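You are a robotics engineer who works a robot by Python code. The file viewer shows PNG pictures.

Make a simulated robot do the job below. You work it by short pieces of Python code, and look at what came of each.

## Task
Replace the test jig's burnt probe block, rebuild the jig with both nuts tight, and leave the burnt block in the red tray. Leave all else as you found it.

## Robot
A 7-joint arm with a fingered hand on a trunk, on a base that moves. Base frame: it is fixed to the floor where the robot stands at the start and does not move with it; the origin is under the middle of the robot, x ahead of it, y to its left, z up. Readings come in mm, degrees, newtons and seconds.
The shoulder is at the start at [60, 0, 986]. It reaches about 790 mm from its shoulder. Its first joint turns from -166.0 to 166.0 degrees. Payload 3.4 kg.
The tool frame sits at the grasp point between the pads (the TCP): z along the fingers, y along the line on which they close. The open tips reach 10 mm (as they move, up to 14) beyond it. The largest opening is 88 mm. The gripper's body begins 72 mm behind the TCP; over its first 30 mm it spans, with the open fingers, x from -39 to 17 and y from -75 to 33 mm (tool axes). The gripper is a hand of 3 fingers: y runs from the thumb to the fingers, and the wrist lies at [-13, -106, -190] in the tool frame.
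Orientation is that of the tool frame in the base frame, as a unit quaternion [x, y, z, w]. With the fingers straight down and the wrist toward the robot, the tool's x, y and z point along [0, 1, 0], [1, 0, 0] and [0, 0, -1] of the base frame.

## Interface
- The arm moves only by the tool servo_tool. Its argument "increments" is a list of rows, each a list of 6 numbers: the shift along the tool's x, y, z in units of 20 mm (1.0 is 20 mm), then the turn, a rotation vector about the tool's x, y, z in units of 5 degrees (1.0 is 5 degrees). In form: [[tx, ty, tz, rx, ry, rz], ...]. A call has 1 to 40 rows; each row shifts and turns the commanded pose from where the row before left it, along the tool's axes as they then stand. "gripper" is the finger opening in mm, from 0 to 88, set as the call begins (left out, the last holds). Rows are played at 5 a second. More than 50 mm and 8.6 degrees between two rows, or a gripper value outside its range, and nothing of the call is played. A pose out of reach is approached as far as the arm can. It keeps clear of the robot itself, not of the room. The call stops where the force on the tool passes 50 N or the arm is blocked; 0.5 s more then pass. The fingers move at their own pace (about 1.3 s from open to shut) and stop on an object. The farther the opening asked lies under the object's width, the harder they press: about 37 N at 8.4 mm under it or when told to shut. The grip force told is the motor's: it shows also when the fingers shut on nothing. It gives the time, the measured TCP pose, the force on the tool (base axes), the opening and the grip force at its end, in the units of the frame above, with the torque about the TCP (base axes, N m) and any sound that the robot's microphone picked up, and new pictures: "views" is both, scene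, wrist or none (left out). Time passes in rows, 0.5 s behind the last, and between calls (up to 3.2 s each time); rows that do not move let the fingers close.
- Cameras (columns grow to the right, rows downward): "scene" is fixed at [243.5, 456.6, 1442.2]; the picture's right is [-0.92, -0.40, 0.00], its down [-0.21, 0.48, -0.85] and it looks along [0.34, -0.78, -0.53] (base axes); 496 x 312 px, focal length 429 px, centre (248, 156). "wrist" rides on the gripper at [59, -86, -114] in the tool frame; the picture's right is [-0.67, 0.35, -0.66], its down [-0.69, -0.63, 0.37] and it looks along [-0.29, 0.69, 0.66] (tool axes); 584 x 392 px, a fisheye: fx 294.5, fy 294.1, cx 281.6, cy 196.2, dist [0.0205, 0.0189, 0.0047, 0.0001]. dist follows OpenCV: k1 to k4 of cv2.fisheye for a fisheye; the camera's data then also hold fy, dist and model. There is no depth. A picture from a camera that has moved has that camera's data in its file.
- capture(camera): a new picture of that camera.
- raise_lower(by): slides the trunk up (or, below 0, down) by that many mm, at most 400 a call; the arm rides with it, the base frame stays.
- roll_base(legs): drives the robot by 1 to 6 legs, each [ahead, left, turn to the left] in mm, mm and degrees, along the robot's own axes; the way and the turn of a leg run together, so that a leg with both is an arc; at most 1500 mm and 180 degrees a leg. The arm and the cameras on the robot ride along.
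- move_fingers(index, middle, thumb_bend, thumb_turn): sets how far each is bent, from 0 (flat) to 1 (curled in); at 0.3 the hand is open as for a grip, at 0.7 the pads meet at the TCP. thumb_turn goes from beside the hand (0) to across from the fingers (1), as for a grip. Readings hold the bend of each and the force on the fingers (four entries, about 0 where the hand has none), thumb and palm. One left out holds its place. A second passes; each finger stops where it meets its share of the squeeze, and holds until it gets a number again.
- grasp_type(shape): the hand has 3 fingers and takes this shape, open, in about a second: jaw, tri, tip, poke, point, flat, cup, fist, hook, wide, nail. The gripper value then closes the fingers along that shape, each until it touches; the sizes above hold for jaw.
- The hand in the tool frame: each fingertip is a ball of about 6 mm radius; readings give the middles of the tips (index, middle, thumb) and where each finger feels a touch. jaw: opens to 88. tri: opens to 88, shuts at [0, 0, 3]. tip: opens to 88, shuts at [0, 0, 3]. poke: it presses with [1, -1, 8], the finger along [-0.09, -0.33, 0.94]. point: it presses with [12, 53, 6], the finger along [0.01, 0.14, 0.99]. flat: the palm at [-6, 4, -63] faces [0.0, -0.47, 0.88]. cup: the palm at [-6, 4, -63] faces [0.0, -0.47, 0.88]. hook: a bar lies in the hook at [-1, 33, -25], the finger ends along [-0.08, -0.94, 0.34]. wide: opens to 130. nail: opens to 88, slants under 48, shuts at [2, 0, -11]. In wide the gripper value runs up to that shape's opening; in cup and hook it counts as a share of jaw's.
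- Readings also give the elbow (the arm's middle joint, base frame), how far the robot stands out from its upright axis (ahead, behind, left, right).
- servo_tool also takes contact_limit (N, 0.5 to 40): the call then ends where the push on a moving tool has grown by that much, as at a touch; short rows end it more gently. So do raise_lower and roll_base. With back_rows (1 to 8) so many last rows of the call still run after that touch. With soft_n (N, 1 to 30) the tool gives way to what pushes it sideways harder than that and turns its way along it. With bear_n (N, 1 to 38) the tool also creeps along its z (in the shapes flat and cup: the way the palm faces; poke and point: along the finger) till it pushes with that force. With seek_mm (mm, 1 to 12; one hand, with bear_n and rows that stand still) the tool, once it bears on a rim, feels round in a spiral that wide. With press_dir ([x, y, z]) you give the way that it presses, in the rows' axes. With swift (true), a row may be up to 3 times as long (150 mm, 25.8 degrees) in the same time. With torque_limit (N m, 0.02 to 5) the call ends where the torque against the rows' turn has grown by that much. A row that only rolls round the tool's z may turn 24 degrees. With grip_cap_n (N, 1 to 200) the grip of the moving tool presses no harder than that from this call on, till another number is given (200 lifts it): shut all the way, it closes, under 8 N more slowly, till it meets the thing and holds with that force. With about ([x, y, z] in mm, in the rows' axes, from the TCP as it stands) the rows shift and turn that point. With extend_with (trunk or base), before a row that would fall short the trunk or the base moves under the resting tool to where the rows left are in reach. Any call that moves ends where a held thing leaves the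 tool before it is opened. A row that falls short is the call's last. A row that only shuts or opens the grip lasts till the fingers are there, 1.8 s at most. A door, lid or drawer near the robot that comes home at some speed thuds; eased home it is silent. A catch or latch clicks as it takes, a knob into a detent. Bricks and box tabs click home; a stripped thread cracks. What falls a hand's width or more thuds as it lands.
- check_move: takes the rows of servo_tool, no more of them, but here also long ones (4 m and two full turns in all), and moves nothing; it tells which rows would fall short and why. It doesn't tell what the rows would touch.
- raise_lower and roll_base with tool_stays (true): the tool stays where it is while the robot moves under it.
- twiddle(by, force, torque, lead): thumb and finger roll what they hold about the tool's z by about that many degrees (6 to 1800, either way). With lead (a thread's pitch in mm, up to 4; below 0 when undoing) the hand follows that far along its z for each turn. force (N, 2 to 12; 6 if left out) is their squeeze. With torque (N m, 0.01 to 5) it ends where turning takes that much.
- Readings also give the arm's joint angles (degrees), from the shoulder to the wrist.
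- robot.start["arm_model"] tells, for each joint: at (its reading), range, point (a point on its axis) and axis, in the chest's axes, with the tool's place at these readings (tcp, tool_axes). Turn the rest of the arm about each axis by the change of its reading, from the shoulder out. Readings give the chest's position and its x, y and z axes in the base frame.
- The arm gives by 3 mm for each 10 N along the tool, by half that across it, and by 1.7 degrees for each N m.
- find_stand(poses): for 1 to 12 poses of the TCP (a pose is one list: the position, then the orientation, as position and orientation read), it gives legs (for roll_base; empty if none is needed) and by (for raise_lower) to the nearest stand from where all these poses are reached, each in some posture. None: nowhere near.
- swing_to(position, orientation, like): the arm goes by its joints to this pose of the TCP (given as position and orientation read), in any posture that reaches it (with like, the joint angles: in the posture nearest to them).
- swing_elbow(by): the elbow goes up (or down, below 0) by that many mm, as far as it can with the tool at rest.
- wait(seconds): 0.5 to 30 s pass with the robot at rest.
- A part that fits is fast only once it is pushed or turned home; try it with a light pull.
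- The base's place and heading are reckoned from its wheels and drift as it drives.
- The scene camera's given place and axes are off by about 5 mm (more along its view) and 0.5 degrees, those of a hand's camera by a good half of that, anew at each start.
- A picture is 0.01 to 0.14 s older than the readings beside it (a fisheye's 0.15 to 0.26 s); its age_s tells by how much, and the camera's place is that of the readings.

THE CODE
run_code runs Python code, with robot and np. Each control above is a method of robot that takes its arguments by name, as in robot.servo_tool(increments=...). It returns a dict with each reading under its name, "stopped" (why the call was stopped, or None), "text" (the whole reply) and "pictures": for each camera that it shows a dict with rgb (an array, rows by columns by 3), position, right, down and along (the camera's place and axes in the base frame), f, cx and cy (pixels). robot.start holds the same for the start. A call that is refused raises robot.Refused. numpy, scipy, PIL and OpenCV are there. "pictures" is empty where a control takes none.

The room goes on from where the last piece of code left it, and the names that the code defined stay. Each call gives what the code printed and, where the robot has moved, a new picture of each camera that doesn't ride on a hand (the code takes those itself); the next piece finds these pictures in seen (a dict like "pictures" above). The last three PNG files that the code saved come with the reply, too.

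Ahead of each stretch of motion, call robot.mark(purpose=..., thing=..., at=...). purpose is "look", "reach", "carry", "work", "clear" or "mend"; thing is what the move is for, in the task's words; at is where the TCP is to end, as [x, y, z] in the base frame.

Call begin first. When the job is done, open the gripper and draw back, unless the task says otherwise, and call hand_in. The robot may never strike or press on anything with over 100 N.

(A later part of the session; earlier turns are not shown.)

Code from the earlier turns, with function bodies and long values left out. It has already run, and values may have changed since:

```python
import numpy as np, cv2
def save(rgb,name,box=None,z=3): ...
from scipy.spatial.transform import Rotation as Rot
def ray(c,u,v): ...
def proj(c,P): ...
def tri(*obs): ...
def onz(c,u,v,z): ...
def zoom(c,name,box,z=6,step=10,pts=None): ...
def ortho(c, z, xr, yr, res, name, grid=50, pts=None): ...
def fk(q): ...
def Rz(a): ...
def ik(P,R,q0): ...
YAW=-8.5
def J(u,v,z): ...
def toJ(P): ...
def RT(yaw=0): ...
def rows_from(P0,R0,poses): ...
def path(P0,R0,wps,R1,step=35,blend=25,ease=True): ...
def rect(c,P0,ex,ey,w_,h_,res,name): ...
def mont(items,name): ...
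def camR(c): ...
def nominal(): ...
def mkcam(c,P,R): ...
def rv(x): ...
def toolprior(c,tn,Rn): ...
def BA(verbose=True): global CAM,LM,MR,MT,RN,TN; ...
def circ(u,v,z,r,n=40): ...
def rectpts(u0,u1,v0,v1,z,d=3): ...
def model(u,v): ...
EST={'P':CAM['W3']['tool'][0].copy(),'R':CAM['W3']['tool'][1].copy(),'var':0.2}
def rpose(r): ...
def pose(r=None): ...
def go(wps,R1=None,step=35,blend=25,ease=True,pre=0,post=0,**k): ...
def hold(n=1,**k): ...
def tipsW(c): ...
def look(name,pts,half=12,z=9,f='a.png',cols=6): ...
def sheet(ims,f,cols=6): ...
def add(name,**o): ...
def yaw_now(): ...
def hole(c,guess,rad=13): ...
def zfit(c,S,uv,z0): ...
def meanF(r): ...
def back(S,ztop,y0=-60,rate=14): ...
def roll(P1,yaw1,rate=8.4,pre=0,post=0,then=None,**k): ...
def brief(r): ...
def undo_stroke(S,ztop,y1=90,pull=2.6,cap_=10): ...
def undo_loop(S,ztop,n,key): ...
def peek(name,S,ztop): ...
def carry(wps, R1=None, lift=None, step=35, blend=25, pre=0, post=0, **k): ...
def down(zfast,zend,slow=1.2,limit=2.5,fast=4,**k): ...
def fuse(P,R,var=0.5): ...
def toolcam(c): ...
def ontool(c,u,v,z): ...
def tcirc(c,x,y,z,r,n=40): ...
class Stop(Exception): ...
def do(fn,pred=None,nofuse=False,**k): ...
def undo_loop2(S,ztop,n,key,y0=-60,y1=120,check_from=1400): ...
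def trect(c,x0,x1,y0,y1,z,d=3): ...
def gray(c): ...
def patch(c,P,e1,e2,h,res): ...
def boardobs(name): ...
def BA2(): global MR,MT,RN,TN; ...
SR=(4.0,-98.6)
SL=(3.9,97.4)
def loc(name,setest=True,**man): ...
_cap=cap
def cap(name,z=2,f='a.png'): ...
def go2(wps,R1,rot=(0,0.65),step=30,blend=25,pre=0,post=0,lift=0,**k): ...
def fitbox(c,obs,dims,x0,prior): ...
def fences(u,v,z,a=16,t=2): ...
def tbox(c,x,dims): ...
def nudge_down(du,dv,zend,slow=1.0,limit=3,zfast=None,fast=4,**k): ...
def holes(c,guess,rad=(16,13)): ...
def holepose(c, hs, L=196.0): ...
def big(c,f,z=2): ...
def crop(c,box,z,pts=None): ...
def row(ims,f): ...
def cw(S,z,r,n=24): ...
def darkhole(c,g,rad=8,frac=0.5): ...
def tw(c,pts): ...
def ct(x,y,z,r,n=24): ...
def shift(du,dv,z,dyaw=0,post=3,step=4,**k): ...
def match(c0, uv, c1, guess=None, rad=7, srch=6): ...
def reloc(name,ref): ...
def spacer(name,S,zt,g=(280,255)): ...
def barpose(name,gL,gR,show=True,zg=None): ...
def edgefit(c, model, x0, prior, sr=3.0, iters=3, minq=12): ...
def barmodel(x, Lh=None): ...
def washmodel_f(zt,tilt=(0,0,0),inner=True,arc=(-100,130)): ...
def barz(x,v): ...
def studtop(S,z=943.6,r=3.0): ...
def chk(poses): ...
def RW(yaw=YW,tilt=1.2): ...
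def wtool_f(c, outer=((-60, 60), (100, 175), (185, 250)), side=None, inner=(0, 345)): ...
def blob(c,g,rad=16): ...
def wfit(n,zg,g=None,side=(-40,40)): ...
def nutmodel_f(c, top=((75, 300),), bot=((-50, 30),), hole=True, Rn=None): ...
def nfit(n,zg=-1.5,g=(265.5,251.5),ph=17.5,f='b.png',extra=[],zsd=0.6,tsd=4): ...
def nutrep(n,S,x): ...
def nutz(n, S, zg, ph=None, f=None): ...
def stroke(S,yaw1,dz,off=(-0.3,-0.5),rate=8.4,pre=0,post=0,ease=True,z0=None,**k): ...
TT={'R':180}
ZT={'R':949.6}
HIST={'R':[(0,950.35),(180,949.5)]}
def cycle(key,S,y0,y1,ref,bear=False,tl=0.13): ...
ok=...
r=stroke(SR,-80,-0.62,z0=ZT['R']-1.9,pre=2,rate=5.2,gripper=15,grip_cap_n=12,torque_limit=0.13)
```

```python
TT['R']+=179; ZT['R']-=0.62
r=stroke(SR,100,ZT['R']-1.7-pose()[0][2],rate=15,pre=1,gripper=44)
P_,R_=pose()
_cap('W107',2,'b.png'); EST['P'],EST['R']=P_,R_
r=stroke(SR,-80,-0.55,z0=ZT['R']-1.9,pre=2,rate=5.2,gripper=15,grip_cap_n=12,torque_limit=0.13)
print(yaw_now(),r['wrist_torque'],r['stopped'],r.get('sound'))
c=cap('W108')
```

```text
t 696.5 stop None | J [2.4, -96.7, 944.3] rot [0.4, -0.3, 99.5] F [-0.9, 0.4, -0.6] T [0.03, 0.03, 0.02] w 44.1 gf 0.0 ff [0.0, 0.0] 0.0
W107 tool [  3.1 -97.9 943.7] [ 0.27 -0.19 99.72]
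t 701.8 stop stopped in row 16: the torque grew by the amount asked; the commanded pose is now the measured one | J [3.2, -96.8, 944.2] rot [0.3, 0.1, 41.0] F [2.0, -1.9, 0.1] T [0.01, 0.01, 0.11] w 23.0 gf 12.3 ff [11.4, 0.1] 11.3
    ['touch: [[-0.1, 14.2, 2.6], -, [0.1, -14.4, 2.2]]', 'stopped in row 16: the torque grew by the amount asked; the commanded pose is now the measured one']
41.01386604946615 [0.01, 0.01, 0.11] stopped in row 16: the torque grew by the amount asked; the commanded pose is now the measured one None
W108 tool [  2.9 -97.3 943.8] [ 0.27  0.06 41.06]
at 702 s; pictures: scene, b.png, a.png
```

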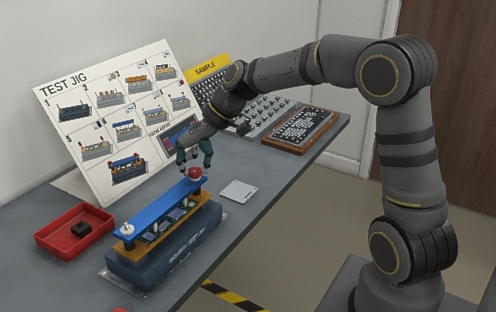

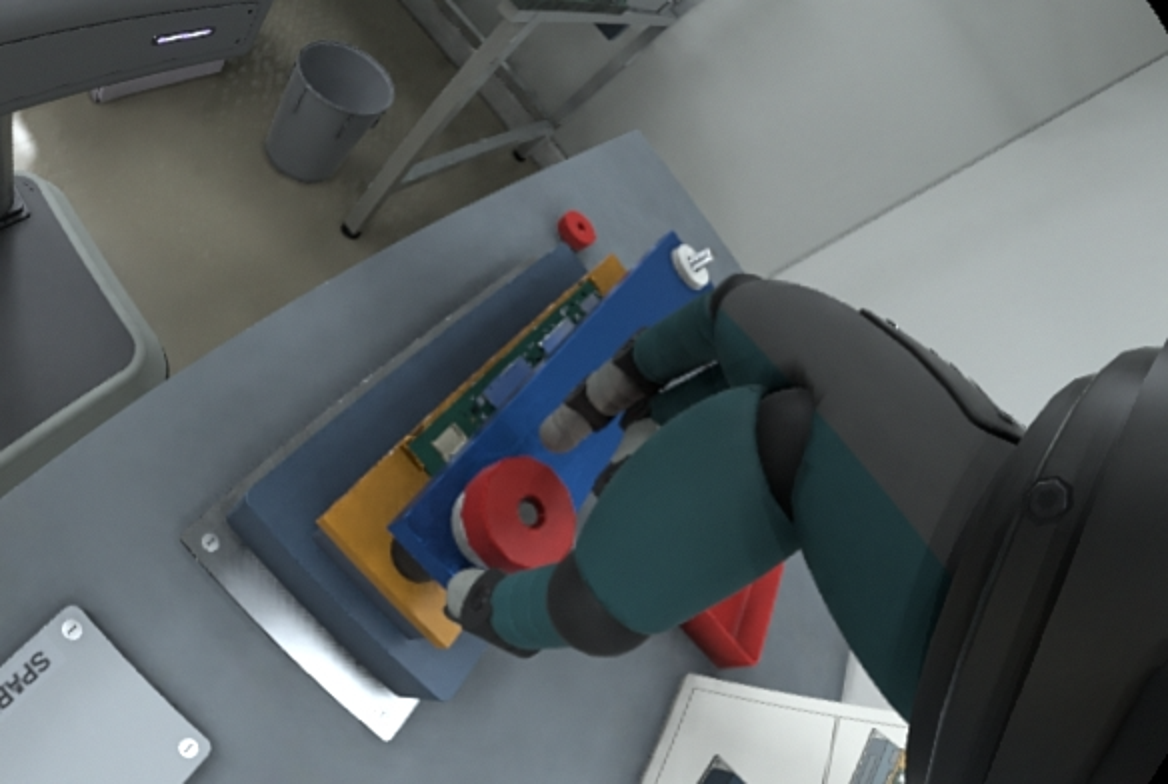

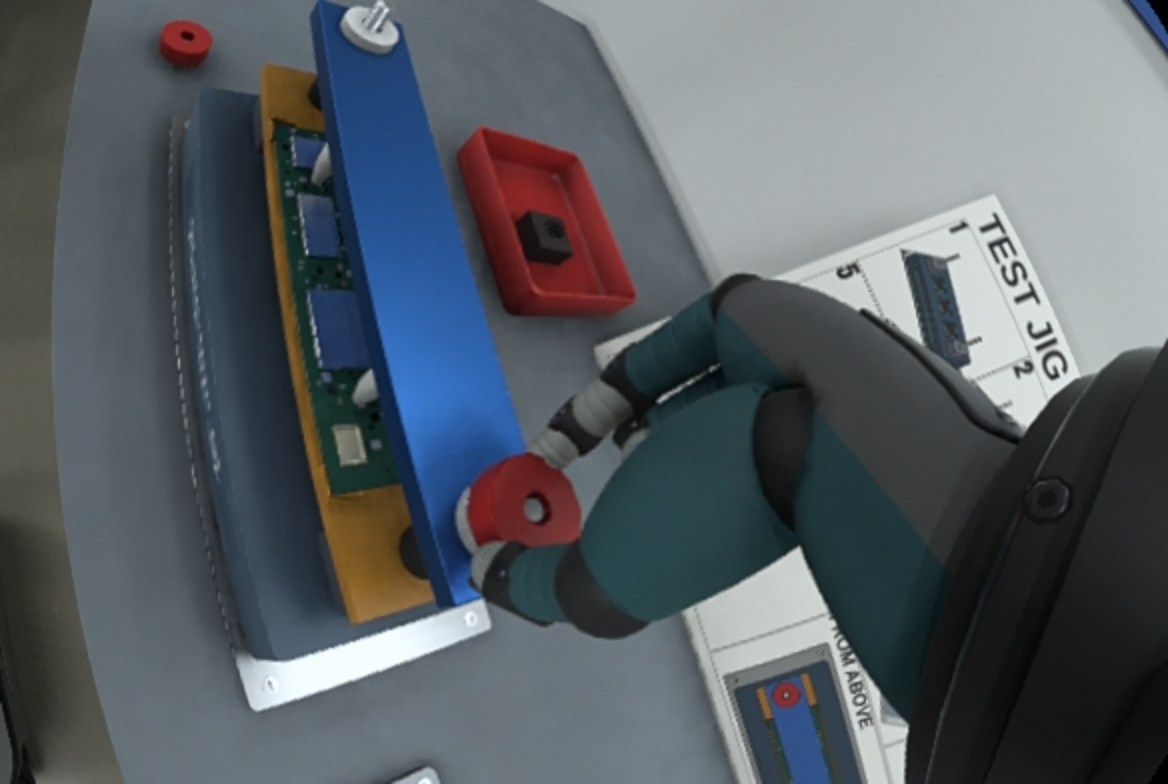

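```python
def nutphase(n,ph,zg=-1.5,g=None):
    cc=CAM[n]; uv=proj(cc,J(*S_now,944.7))[0] if g is None else g
    x=nfit(n,zg=zg,g=uv,ph=ph,tsd=0.3,zsd=1.0,f='b.png'); P,R=cc['tool']
    d=R@np.array([np.cos(np.radians(x[5])),np.sin(np.radians(x[5])),0]); d=Rz(-YAW)@d
    return np.degrees(np.arctan2(d[1],d[0]))%30
S_now=SR
for ph in (0,7,15,22): print(ph,nutphase('W108',ph))
y0=yaw_now()
r=stroke(SR,y0-18,-0.05,off=(-1.0,-1.2),rate=1.5,ease=False,pre=1,grip_cap_n=16,torque_limit=0.11)
print(yaw_now()-y0,r['wrist_torque'],r['stopped'],r.get('sound'))
r=do('wait',seconds=0.5); print(r['wrist_torque'])
c=cap('W109')
for ph in (0,7,15,22): print(ph,nutphase('W109',ph))
```

```text
n 48 / 58 med 0.15 x [-1.84 -1.29 -2.91  0.1   0.01 -8.91 14.97  9.63  4.3 ] sd [0.17 0.27 0.36 0.3  0.26 1.38 0.02 0.06 0.02]
0 19.970730507843967
  n 47 / 60 med 0.12 x [-1.84 -1.21 -2.83 -0.06 -0.08 21.74 14.97  9.61  4.3 ] sd [0.17 0.29 0.37 0.29 0.25 1.19 0.02 0.05 0.02]
7 19.319579470716747
  n 47 / 58 med 0.17 x [-1.9  -1.18 -2.77  0.1  -0.1  21.49 14.97  9.62  4.3 ] sd [0.17 0.29 0.37 0.3  0.26 1.37 0.02 0.06 0.02]
15 19.577347520433364
  n 50 / 60 med 0.15 x [-1.84 -1.28 -2.9   0.12  0.02 21.29 14.97  9.63  4.3 ] sd [0.17 0.28 0.37 0.31 0.25 1.39 0.02 0.06 0.02]
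22 19.768205184940157
t 706.8 stop None | J [3.5, -96.6, 944.1] rot [0.2, -0.2, 23.2] F [0.7, 0.2, 1.0] T [-0.02, -0.01, 0.18] w 22.5 gf 16.1 ff [16.4, 0.0] 14.9
    ['touch: [[-0.4, 13.5, 3.3], -, [-0.4, -15.1, 2.1]]']
-17.951508347753293 [-0.02, -0.01, 0.18] None None
t 707.3 stop None | J [3.3, -94.5, 942.8] rot [0.2, -0.2, 23.1] F [1.0, 1.9, -0.5] T [0.05, -0.02, 0.13] w 22.8 gf 16.0 ff [14.1, 0.0] 10.5
    ['mean force: [0.31, 1.05, 0.37]', 'touch: [[-0.4, 13.1, 3.1], -, [2.0, -13.2, 1.9]]']
[0.05, -0.02, 0.13]
W109 tool [  3.9 -96.3 943.6] [ 0.11 -0.11 23.11]
W109 loc n 9 d [ 0.19  0.46 -0.16 -0.01  0.01  0.04] sd [0.42 0.39 0.42] rms 0.06 -> [  4.  -95.8 943.4] [ 0.11 -0.1  23.15]
  n 41 / 58 med 0.15 x [ -5.31   2.3    3.88   0.02   3.62 -11.1   14.97   9.6    3.22] sd [0.22 0.34 0.48 0.3  0.63 1.78 0.02 0.05 0.04]
0 4.246115435868802
  n 46 / 60 med 0.17 x [-2.73 -1.13 -2.57  0.08  0.11 17.74 14.97  9.61  4.29] sd [0.17 0.28 0.37 0.29 0.29 1.54 0.02 0.05 0.02]
7 5.414342147429693
  n 45 / 58 med 0.17 x [-2.83 -0.97 -2.37  0.22  0.2  17.4  14.97  9.62  4.3 ] sd [0.17 0.28 0.36 0.37 0.33 1.55 0.02 0.05 0.02]
15 5.749837981673707
  n 47 / 60 med 0.12 x [-2.75 -1.11 -2.53  0.11  0.04 18.24 14.97  9.61  4.3 ] sd [0.16 0.27 0.35 0.29 0.27 1.49 0.02 0.05 0.02]
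22 4.906480206376457
at 707 s; pictures: scene, a.png, t.png, b.png
```

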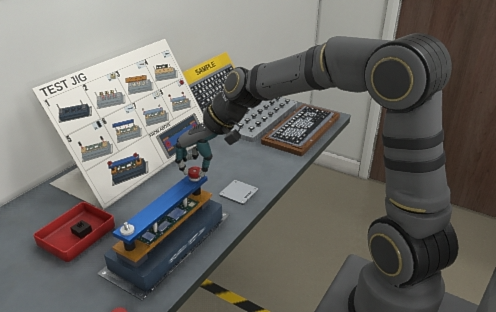

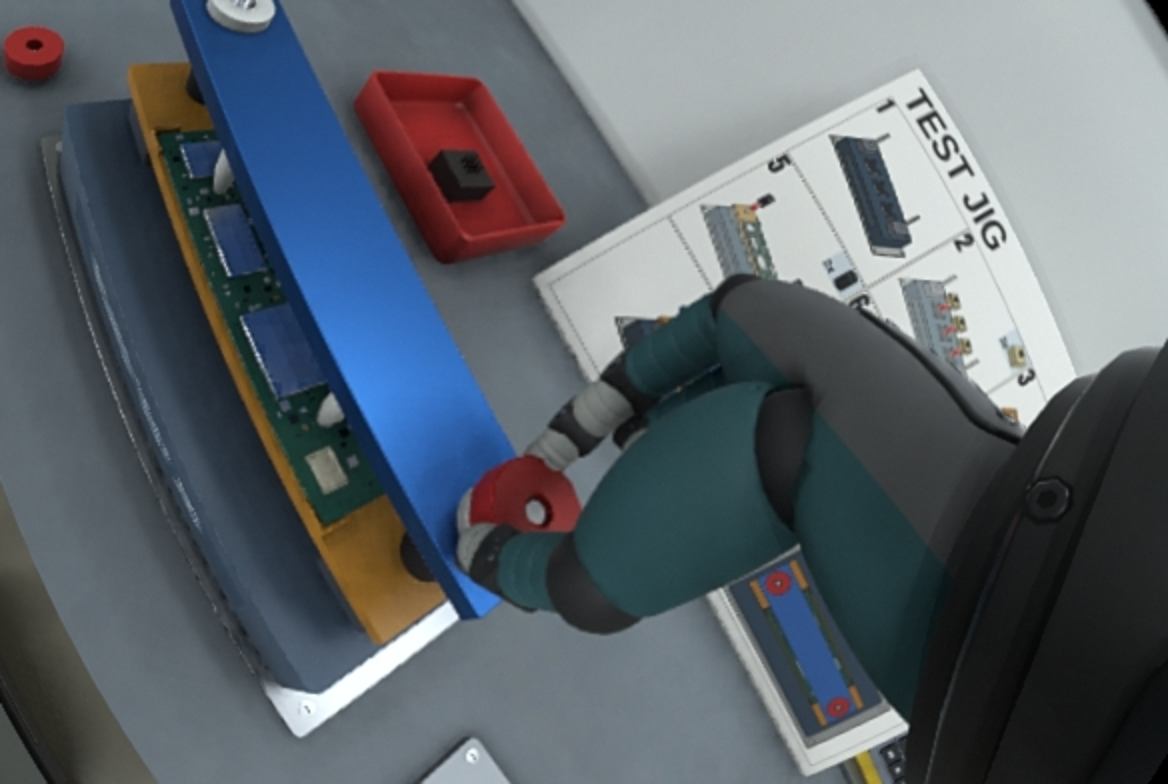

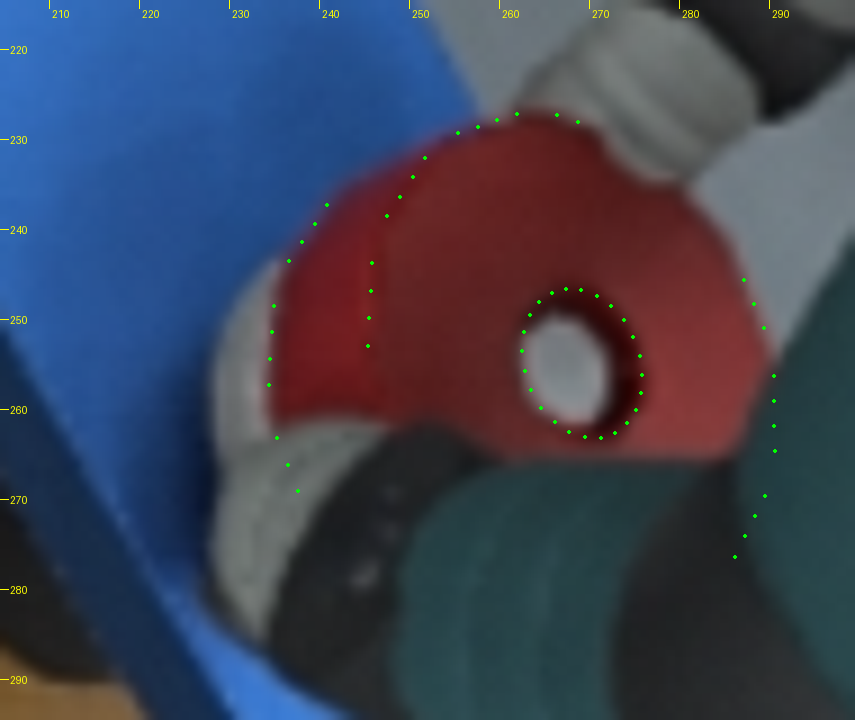

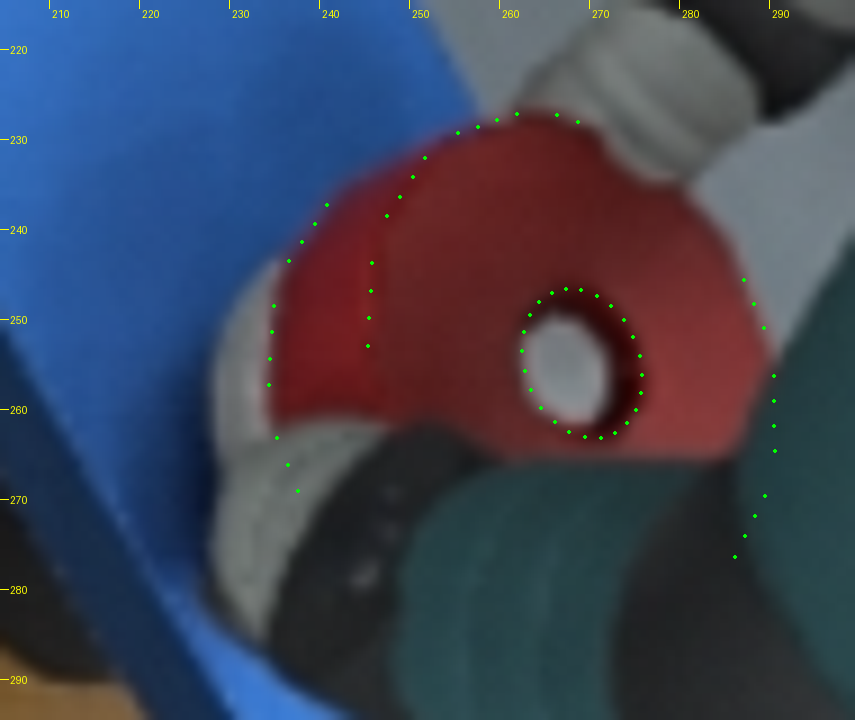

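```python
robot.mark(purpose='clear',thing='right nut',at=[float(x) for x in J(4,-96,968)])
r=hold(2,gripper=44,grip_cap_n=200)
c=cap('W110',f='b.png'); print(nutphase('W110',17), nutz('W110',SR,944.7))
robot.mark(purpose='reach',thing='left nut',at=[float(x) for x in J(-50,190,833.6)])
r=carry([J(0,-85,975),J(-40,110,972),J(-50,189.5,935),J(-50,189.5,852)],RT(30),lift=16,step=34,blend=25,post=3)
c=cap('W111')
```

```text
t 708.9 stop None | J [4.1, -96.6, 943.5] rot [0.2, -0.1, 22.9] F [0.0, 0.3, -0.4] T [0.02, 0.02, 0.01] w 43.6 gf 0.1 ff [0.0, 0.0] 0.0
    ['mean force: [-0.13, 1.1, -0.52]']
W110 tool [  3.7 -96.4 943.5] [ 0.14 -0.12 23.04]
W110 loc n 9 d [ 0.57 -1.2   0.28 -0.03 -0.02 -0.05] sd [0.45 0.42 0.42] rms 0.07 -> [  4.4 -97.5 943.8] [ 0.11 -0.13 22.99]
  n 51 / 58 med 0.13 x [-1.28 -1.57 -2.92  2.16 -0.01 20.07 14.97  9.61  4.29] sd [0.19 0.3  0.41 0.72 0.26 1.3  0.02 0.05 0.02]
2.9232815790308564 (np.float64(945.0499999999952), np.float64(1.3846841694261747), array([265.79104183, 253.94869771]))
t 713.6 stop None | J [-48.7, 190.6, 851.1] rot [-0.2, 0.3, 29.8] F [0.1, 0.2, -0.3] T [-0.01, 0.0, 0.01] w 43.6 gf 0.1 ff [0.0, 0.0] 0.0
    ['mean force: [-0.08, 0.15, -0.07]']
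W111 tool [-49.2 190.4 851.4] [-0.07  0.06 29.95]
at 714 s; pictures: scene, t.png, b.png, a.png
```

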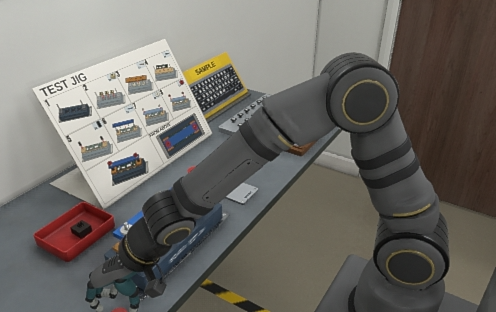

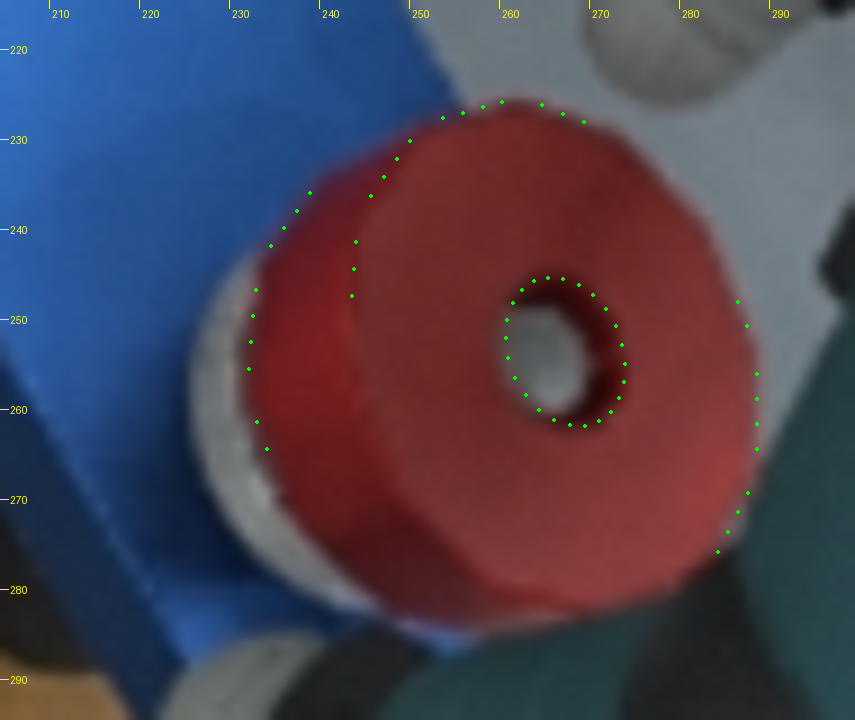

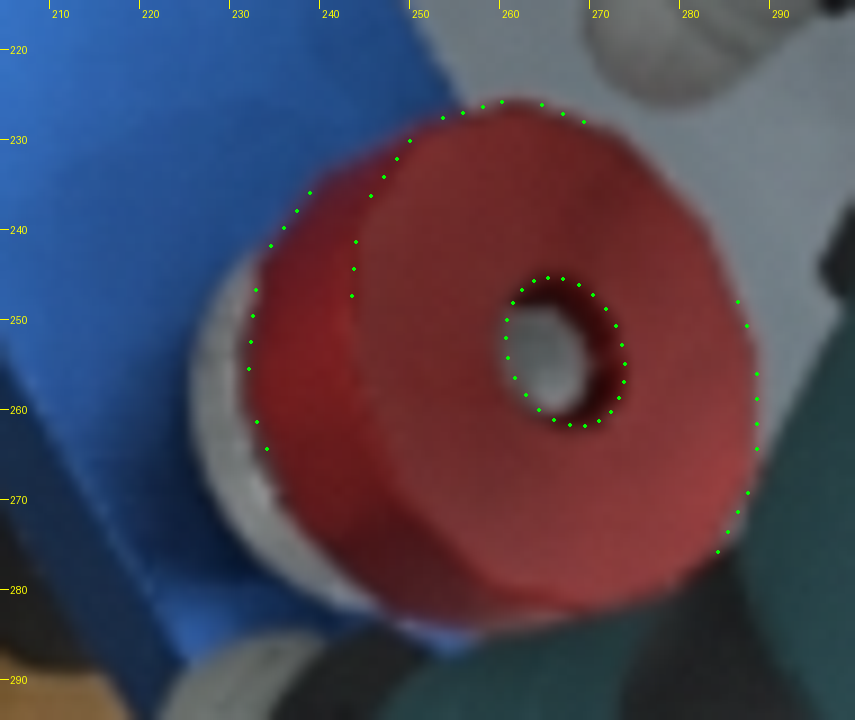

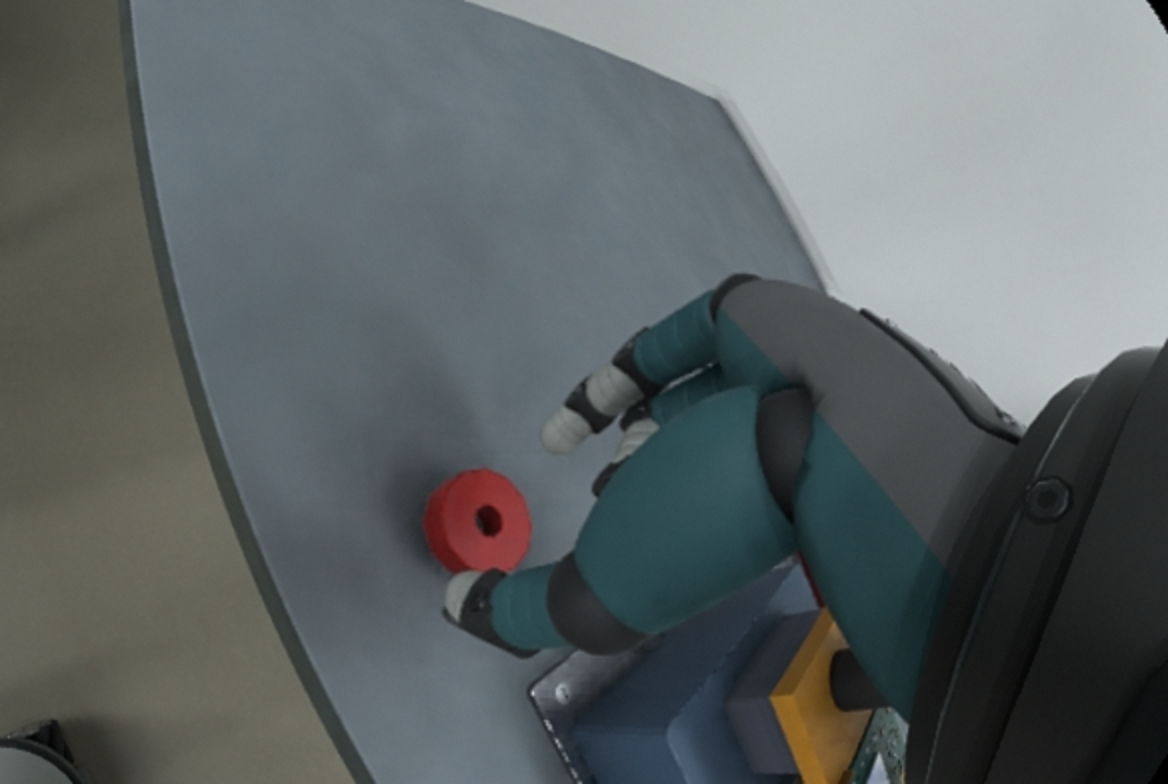

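```python
c=CAM['W111']; P,R=c['tool']; print(proj(c,LM['jNL']))
c=loc('W111',jNL=(281.2,345.4)); P,R=c['tool']
h,a=hole(c,(243.5,260)); z0=(R.T@(J(-50,190,835.2)-P))[2]; n0=ontool(c,*h,z0); print(n0,toJ(P+R@n0))
best=[]
for ph in (0,8,15,23):
    mm=nutmodel_f(c,top=((0,215),(-50,0)),bot=((-50,20),))
    xn=edgefit(c,lambda x:mm(x,ph),[*n0,0,0,ph,14.97,9.6,4.29],[3,3,0.5,.3,.3,8,.02,.05,.02],minq=4,iters=4); best.append(xn)
crop(c,(200,222,280,302),10,mm(xn,ph)[0]).save('a.png')
print([ (n,toJ(CAM[n]['tool'][0]).tolist(),round(np.degrees(Rot.from_matrix(CAM[n]['tool'][1]@RT().T).as_rotvec()[2]))) for n in CAM if 'tool' in CAM[n] and n[0]=='W'][:6])
```

```text
[[280.98173418 345.57667115]]
W111 loc n 1 d [-0.14 -0.02 -0.08  0.    0.   -0.  ] sd [0.44 0.4  0.62] rms 0.01 -> [-49.4 190.4 851.3] [-0.07  0.06 29.95]
[ 0.4 -2.1 16.1] [-51.4 189.7 835.2]
  n 68 / 69 med 0.1 x [ 0.43 -2.1  15.07  0.07  0.58 -3.85 14.97  9.61  4.29] sd [0.14 0.23 0.35 0.26 0.41 1.1  0.02 0.05 0.02]
  n 69 / 70 med 0.11 x [ 0.46 -2.16 14.98  0.06  0.75 -3.85 14.97  9.61  4.29] sd [0.14 0.23 0.36 0.26 0.41 1.1  0.02 0.05 0.02]
  n 64 / 67 med 0.09 x [ 0.47 -2.17 15.   -0.01  0.51 26.14 14.98  9.6   4.29] sd [0.14 0.22 0.33 0.26 0.4  1.05 0.02 0.05 0.02]
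  n 69 / 70 med 0.1 x [ 0.46 -2.15 15.01  0.06  0.47 26.48 14.97  9.61  4.29] sd [0.13 0.21 0.32 0.26 0.38 1.01 0.02 0.05 0.02]
[('W0', [-377.7, -271.2, 1068.1], 9), ('W1', [-255.6, -368.4, 1068.2], 0), ('W2', [-70.7, -140.7, 1018.2], 0), ('W3', [-0.4, -97.7, 968.2], 0), ('W4', [4.7, -98.9, 943.4], 0), ('W5', [4.3, -98.7, 945.3], 60)]
at 714 s; pictures: t.png, a.png
```

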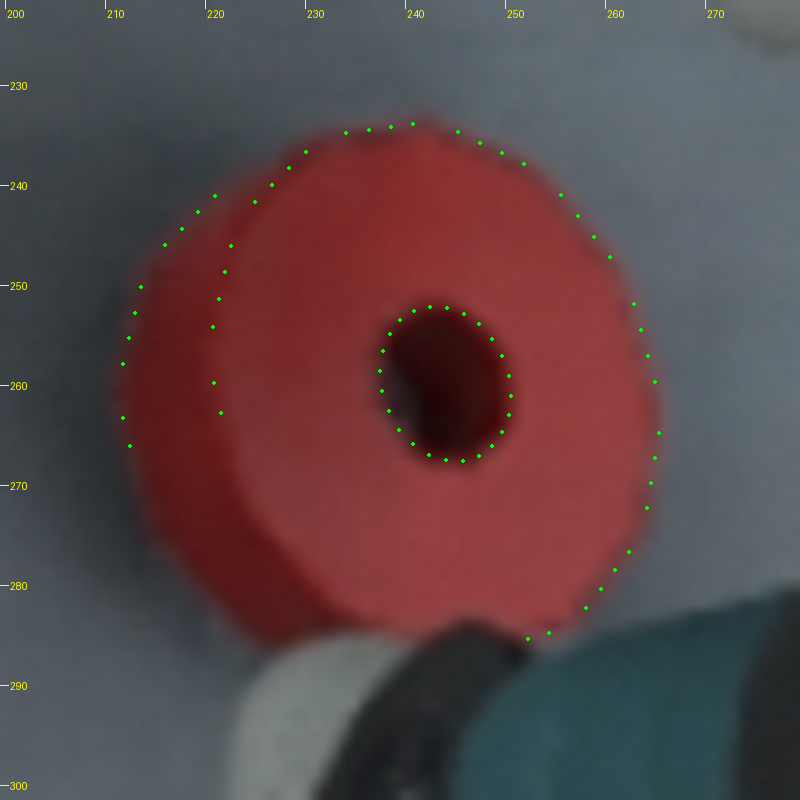

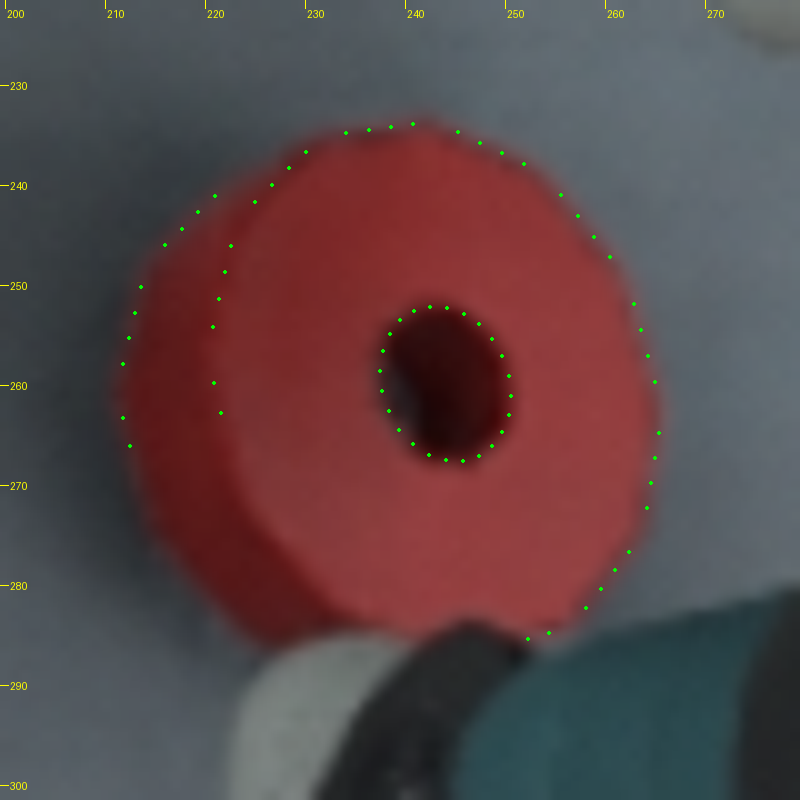

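```python
P0,R0=pose(); N=P0+R0@np.array([0.42,-2.0,15.6]); R1=R0@Rot.from_euler('z',11,degrees=True).as_matrix()
P1=N-R1@np.array([-0.1,-0.5,-1.8]); print(toJ(P1))
r=go([P1+[0,0,8],P1],R1=R1,step=5,blend=3)
r=hold(5,gripper=15,grip_cap_n=10)
c=cap('W112',f='b.png')
assert 18<r['grip_width']<30
robot.mark(purpose='carry',thing='left nut, onto the left stud',at=[float(x) for x in J(*SL,949)])
Ph=J(*SL,962)-RT(120)@np.array([-0.3,-0.6,0])
r=go2([J(-48,186,965),np.r_[(Ph+Rz(YAW)@np.array([-12,22,0]))[:2],978],np.r_[Ph[:2],978],Ph],RT(120),rot=(0.3,0.88),step=24,blend=20,lift=16,post=4)
c=cap('W113')
```

```text
[-50.9 190.  833.9]
t 715.2 stop None | J [-50.3, 189.1, 835.2] rot [-0.2, 0.1, 18.9] F [-0.5, 0.1, -0.6] T [0.02, -0.02, 0.0] w 43.6 gf 0.0 ff [0.0, 0.1] 0.0
t 717.0 stop None | J [-50.1, 189.0, 835.1] rot [-0.1, 0.1, 18.8] F [0.8, -0.2, -0.3] T [0.01, 0.04, -0.03] w 24.8 gf 4.5 ff [4.1, 0.0] 4.1
    ['mean force: [-0.03, -0.11, -0.02]', 'touch: [[0.5, 14.0, 2.9], -, [2.4, -16.2, 1.9]]']
W112 tool [-50.4 189.3 834.6] [-0.08  0.06 18.9 ]
t 724.2 stop None | J [3.5, 96.9, 962.1] rot [0.0, 0.0, 119.9] F [0.4, -1.0, -1.1] T [-0.01, -0.01, -0.01] w 23.4 gf 4.4 ff [4.0, 0.0] 3.9
    ['mean force: [-0.07, 0.0, -0.21]', 'touch: [[1.6, 13.4, 3.1], -, [1.6, -16.1, 3.1]]']
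W113 tool [  3.3  97.3 962.1] [  0.01   0.01 119.97]
at 724 s; pictures: scene, b.png, a.png
```

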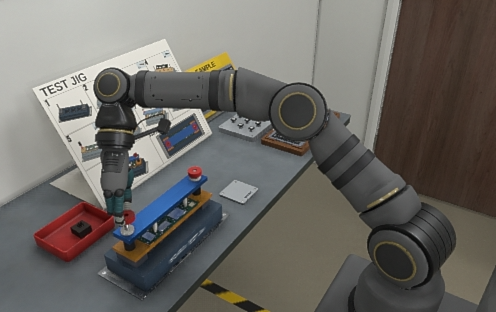

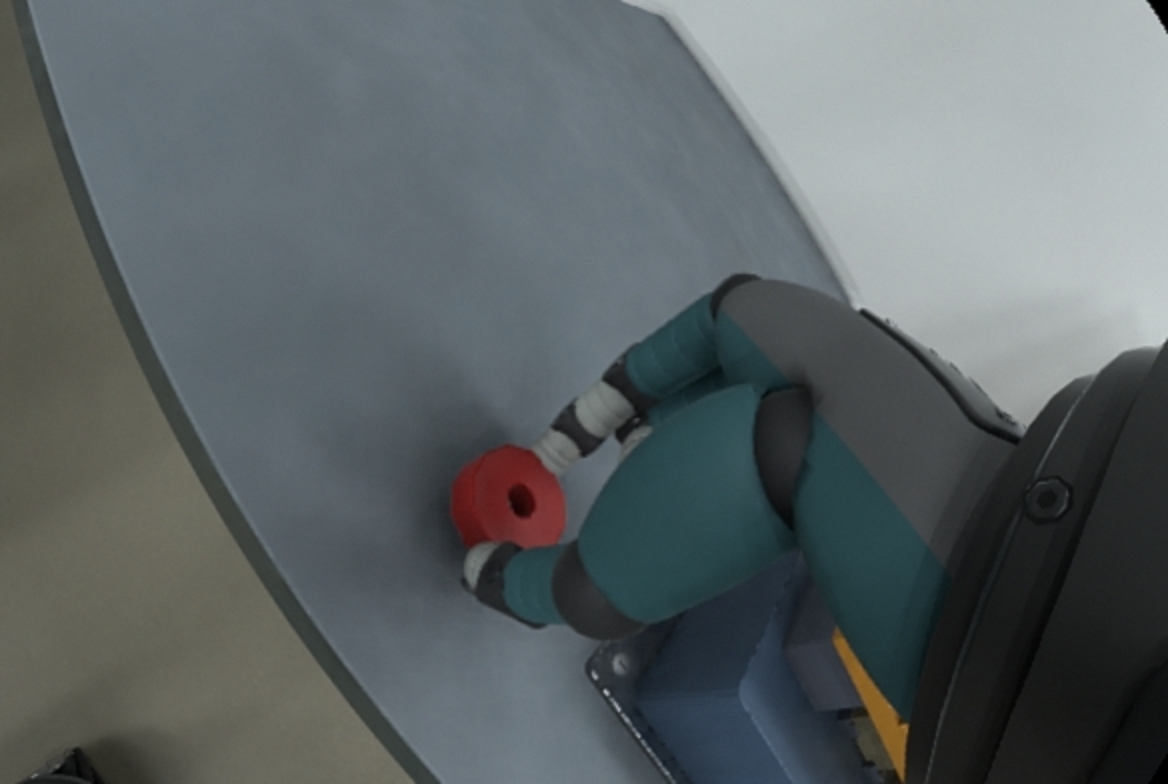

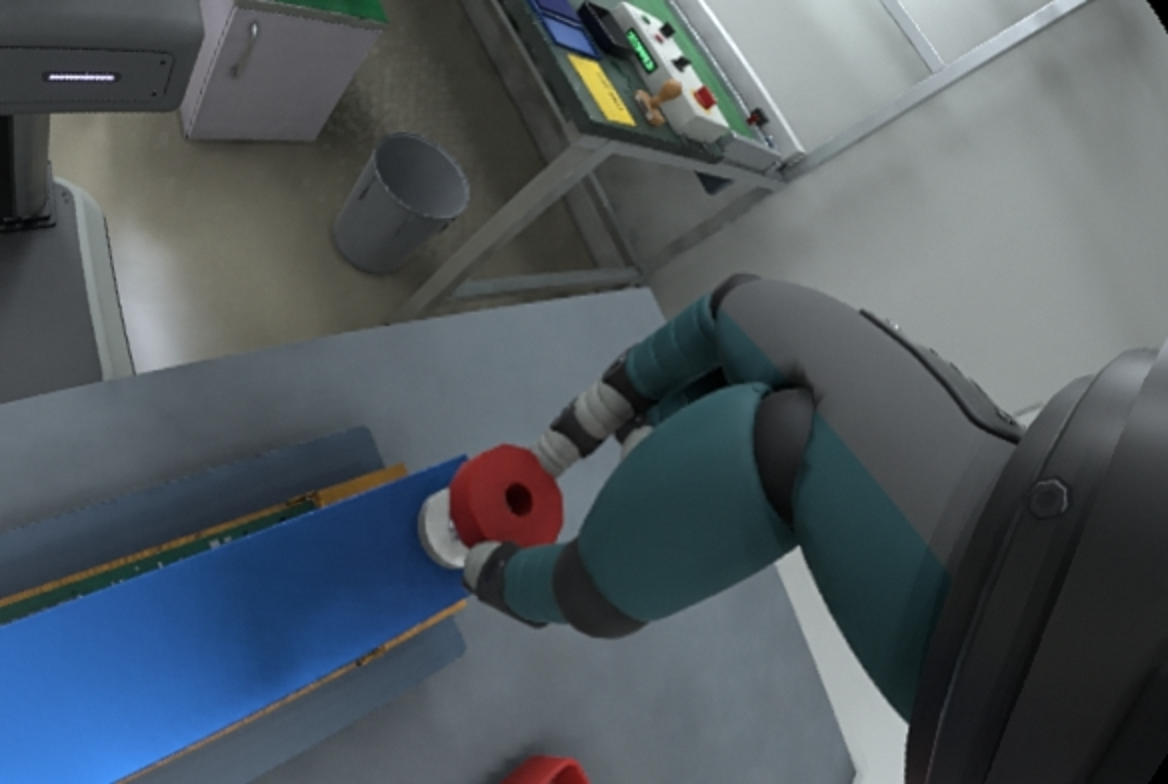

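```python
c=CAM['W91']; m=washmodel_f(925.2,(0,0,0),False); y91=edgefit(c,m,[4,97.4,12.06,4.86,4.5],[3,3,0.05,.05,0.05],sr=3.5); print('stud top in W91',toJ(onz(c,133.8,84.3,943.6)))
crop(c,(90,70,165,140),9,list(m(y91)[0])+cw(SL,943.6,3)+cw(SL,930,4)).save('c.png')
c=CAM['W113']
for ph in (5,15,25): x=nfit('W113',zg=-1,g=(259,249),ph=ph,zsd=1.2,tsd=5,extra=cw(SL,929.9,12)+cw(SL,925,12)+cw(SL,929.9,4,12))
nutrep('W113',SL,x)
crop(c,(195,215,300,295),9).save('a.png')
```

```text
n 27 / 30 med 0.07 x [ 3.69 97.08 12.05  4.86  4.5 ] sd [0.04 0.05 0.03 0.05 0.05]
stud top in W91 [  2.6  97.4 943.6]
  n 51 / 57 med 0.1 x [ 2.89 -1.6  -0.97  1.96  0.01 13.65 14.97  9.6   4.26] sd [0.16 0.26 0.37 0.68 0.42 1.34 0.02 0.05 0.03]
  n 54 / 58 med 0.11 x [ 2.82 -1.48 -0.8   1.59 -0.18 13.34 14.97  9.61  4.26] sd [0.16 0.25 0.36 0.62 0.46 1.31 0.02 0.05 0.04]
  n 56 / 61 med 0.13 x [ 2.92 -1.65 -1.    1.61 -0.2  13.68 14.97  9.61  4.26] sd [0.16 0.26 0.37 0.6  0.5  1.38 0.02 0.05 0.04]
hub bottom [  1.8  94.1 948.4] top [  1.6  94.4 963.1] axis [ 0.017 -0.023 -1.   ]
at 724 s; pictures: b.png, t.png, a.png
```

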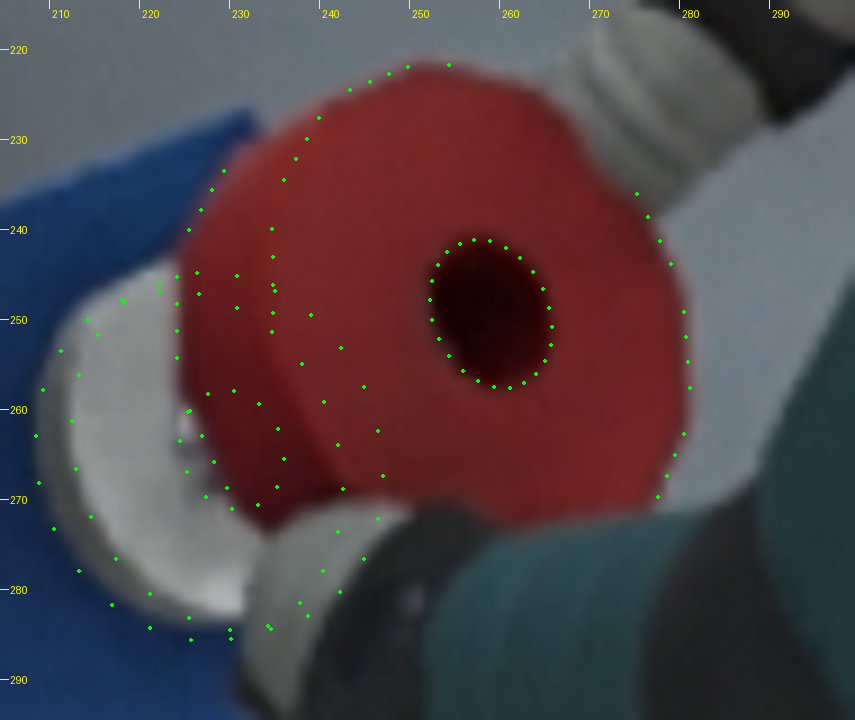

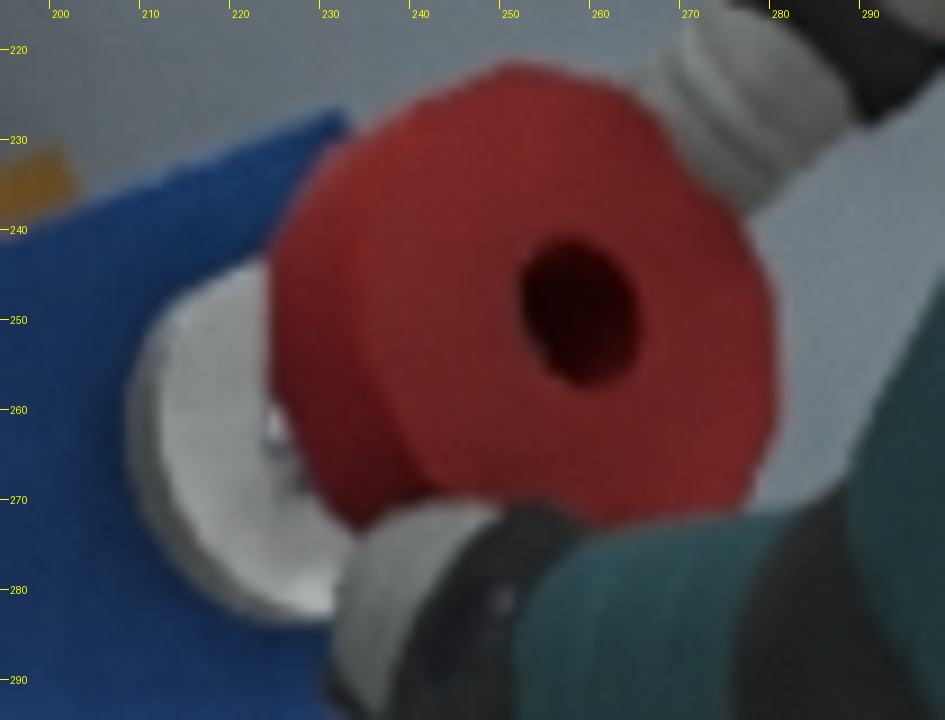

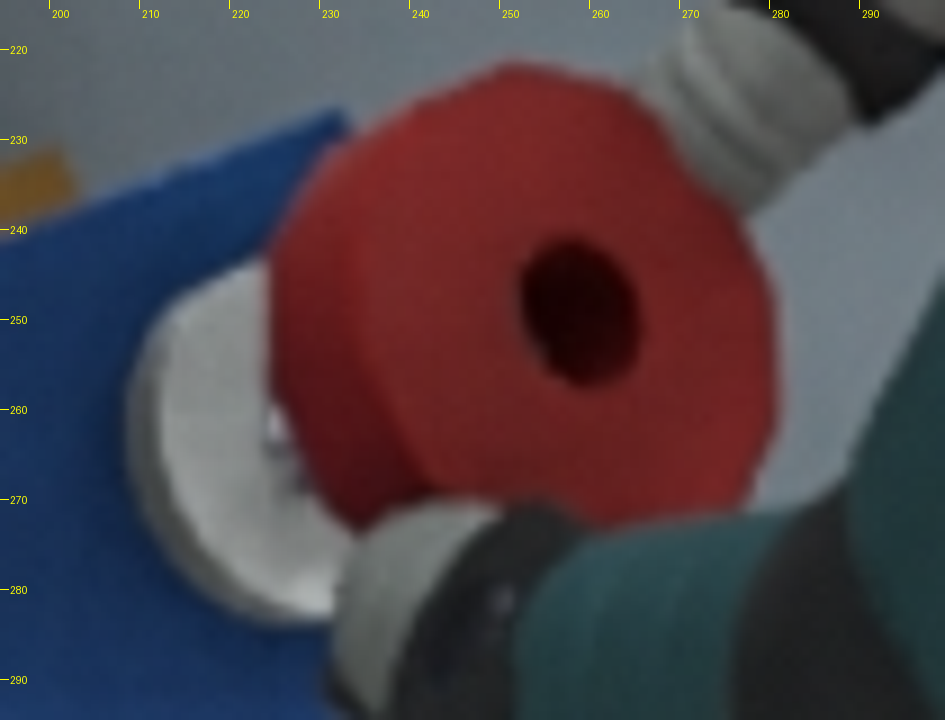

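```python
def washer_under(n,S,arcs_top,arcs_bot):
    c=CAM[n]; yw=np.degrees(np.arctan2(*((c['tool'][1]@RT().T)[[1,0],0])))
    def m(x):
        p=[];q=[]
        for arcs,z in((arcs_top,929.95),(arcs_bot,925.1)):
            for a0,a1 in arcs:
                for t in np.radians(np.arange(a0,a1,7.)):
                    d=lambda t:(RT(yw)@np.array([np.cos(t),np.sin(t),0]))*12.05
                    p.append(J(x[0],x[1],z)+d(t)); q.append(J(x[0],x[1],z)+d(t+.01))
        return np.array(p),np.array(q)
    y=edgefit(c,m,list(S),[3,3],sr=2.6,minq=5,iters=4); crop(c,(195,215,300,295),9,m(y)[0]).save('a.png'); return y
wl=washer_under('W113',(3.0,96.9),((-125,50),),((-110,0),))
```

```text
n 37 / 41 med 0.11 x [ 2.91 97.73] sd [0.06 0.04]
at 724 s; pictures: t.png, a.png
```

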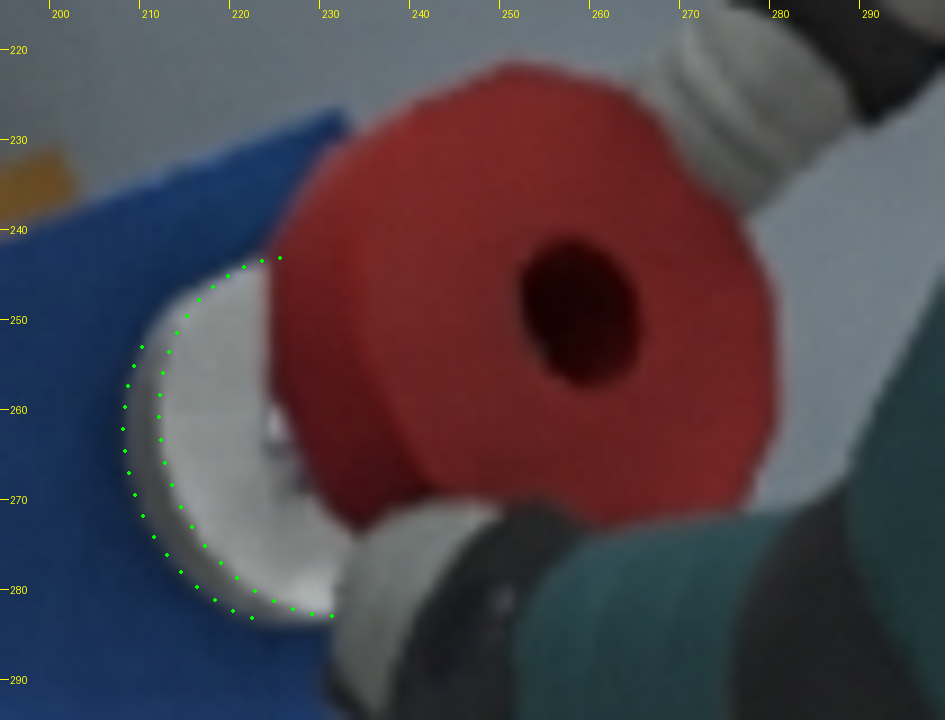

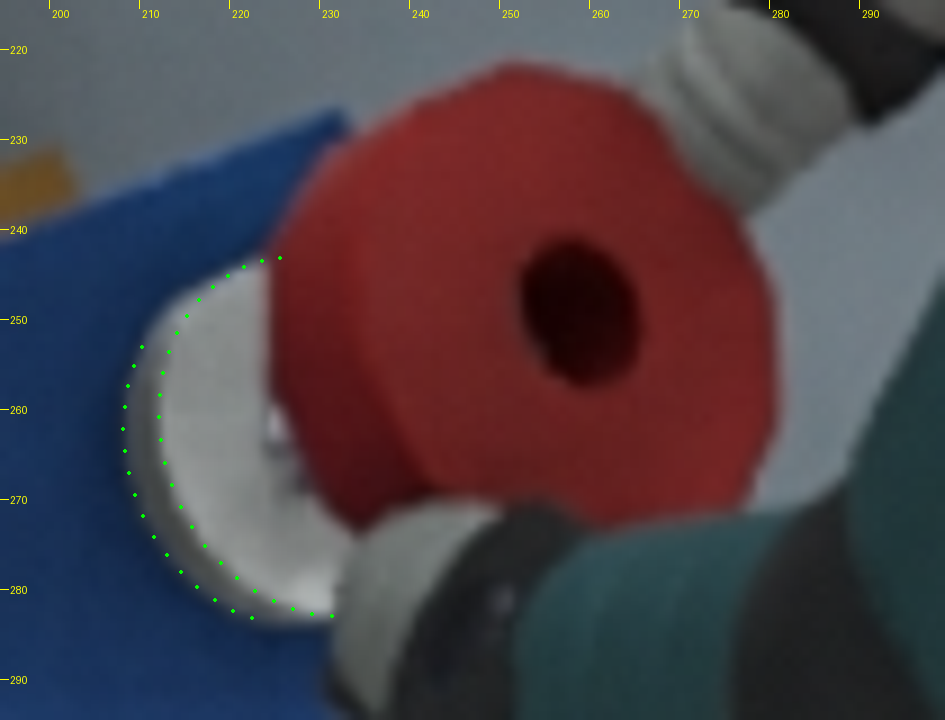

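```python
r=shift(1.1,3.5,959.3,post=4,step=2.5)
c=cap('W114')
x=nfit('W114',zg=-1,g=(259,249),ph=13.5,zsd=0.8,tsd=4,extra=cw(SL,929.9,4,12)); nutrep('W114',SL,x)
wl=washer_under('W114',(2.9,97.7),((-115,30),),((-110,0),))
```

```text
t 725.6 stop None | J [5.6, 99.9, 958.6] rot [0.2, -0.0, 119.8] F [-0.5, -0.7, -0.2] T [0.0, -0.02, 0.03] w 23.4 gf 4.3 ff [4.0, 0.0] 3.8
    ['mean force: [-0.13, 0.0, -0.57]', 'touch: [[0.9, 13.4, 3.5], -, [1.7, -16.4, 2.8]]']
W114 tool [  4.6 100.5 959.1] [  0.05   0.01 119.93]
  n 55 / 60 med 0.11 x [ 2.84 -1.52 -0.82  1.6  -0.35 13.14 14.97  9.61  4.27] sd [0.15 0.23 0.33 0.58 0.41 1.28 0.02 0.05 0.03]
hub bottom [  3.2  97.4 945.2] top [  2.9  97.7 959.9] axis [ 0.019 -0.021 -1.   ]
  n 32 / 37 med 0.11 x [ 4.02 97.09] sd [0.07 0.04]
at 726 s; pictures: scene, b.png, t.png, a.png
```

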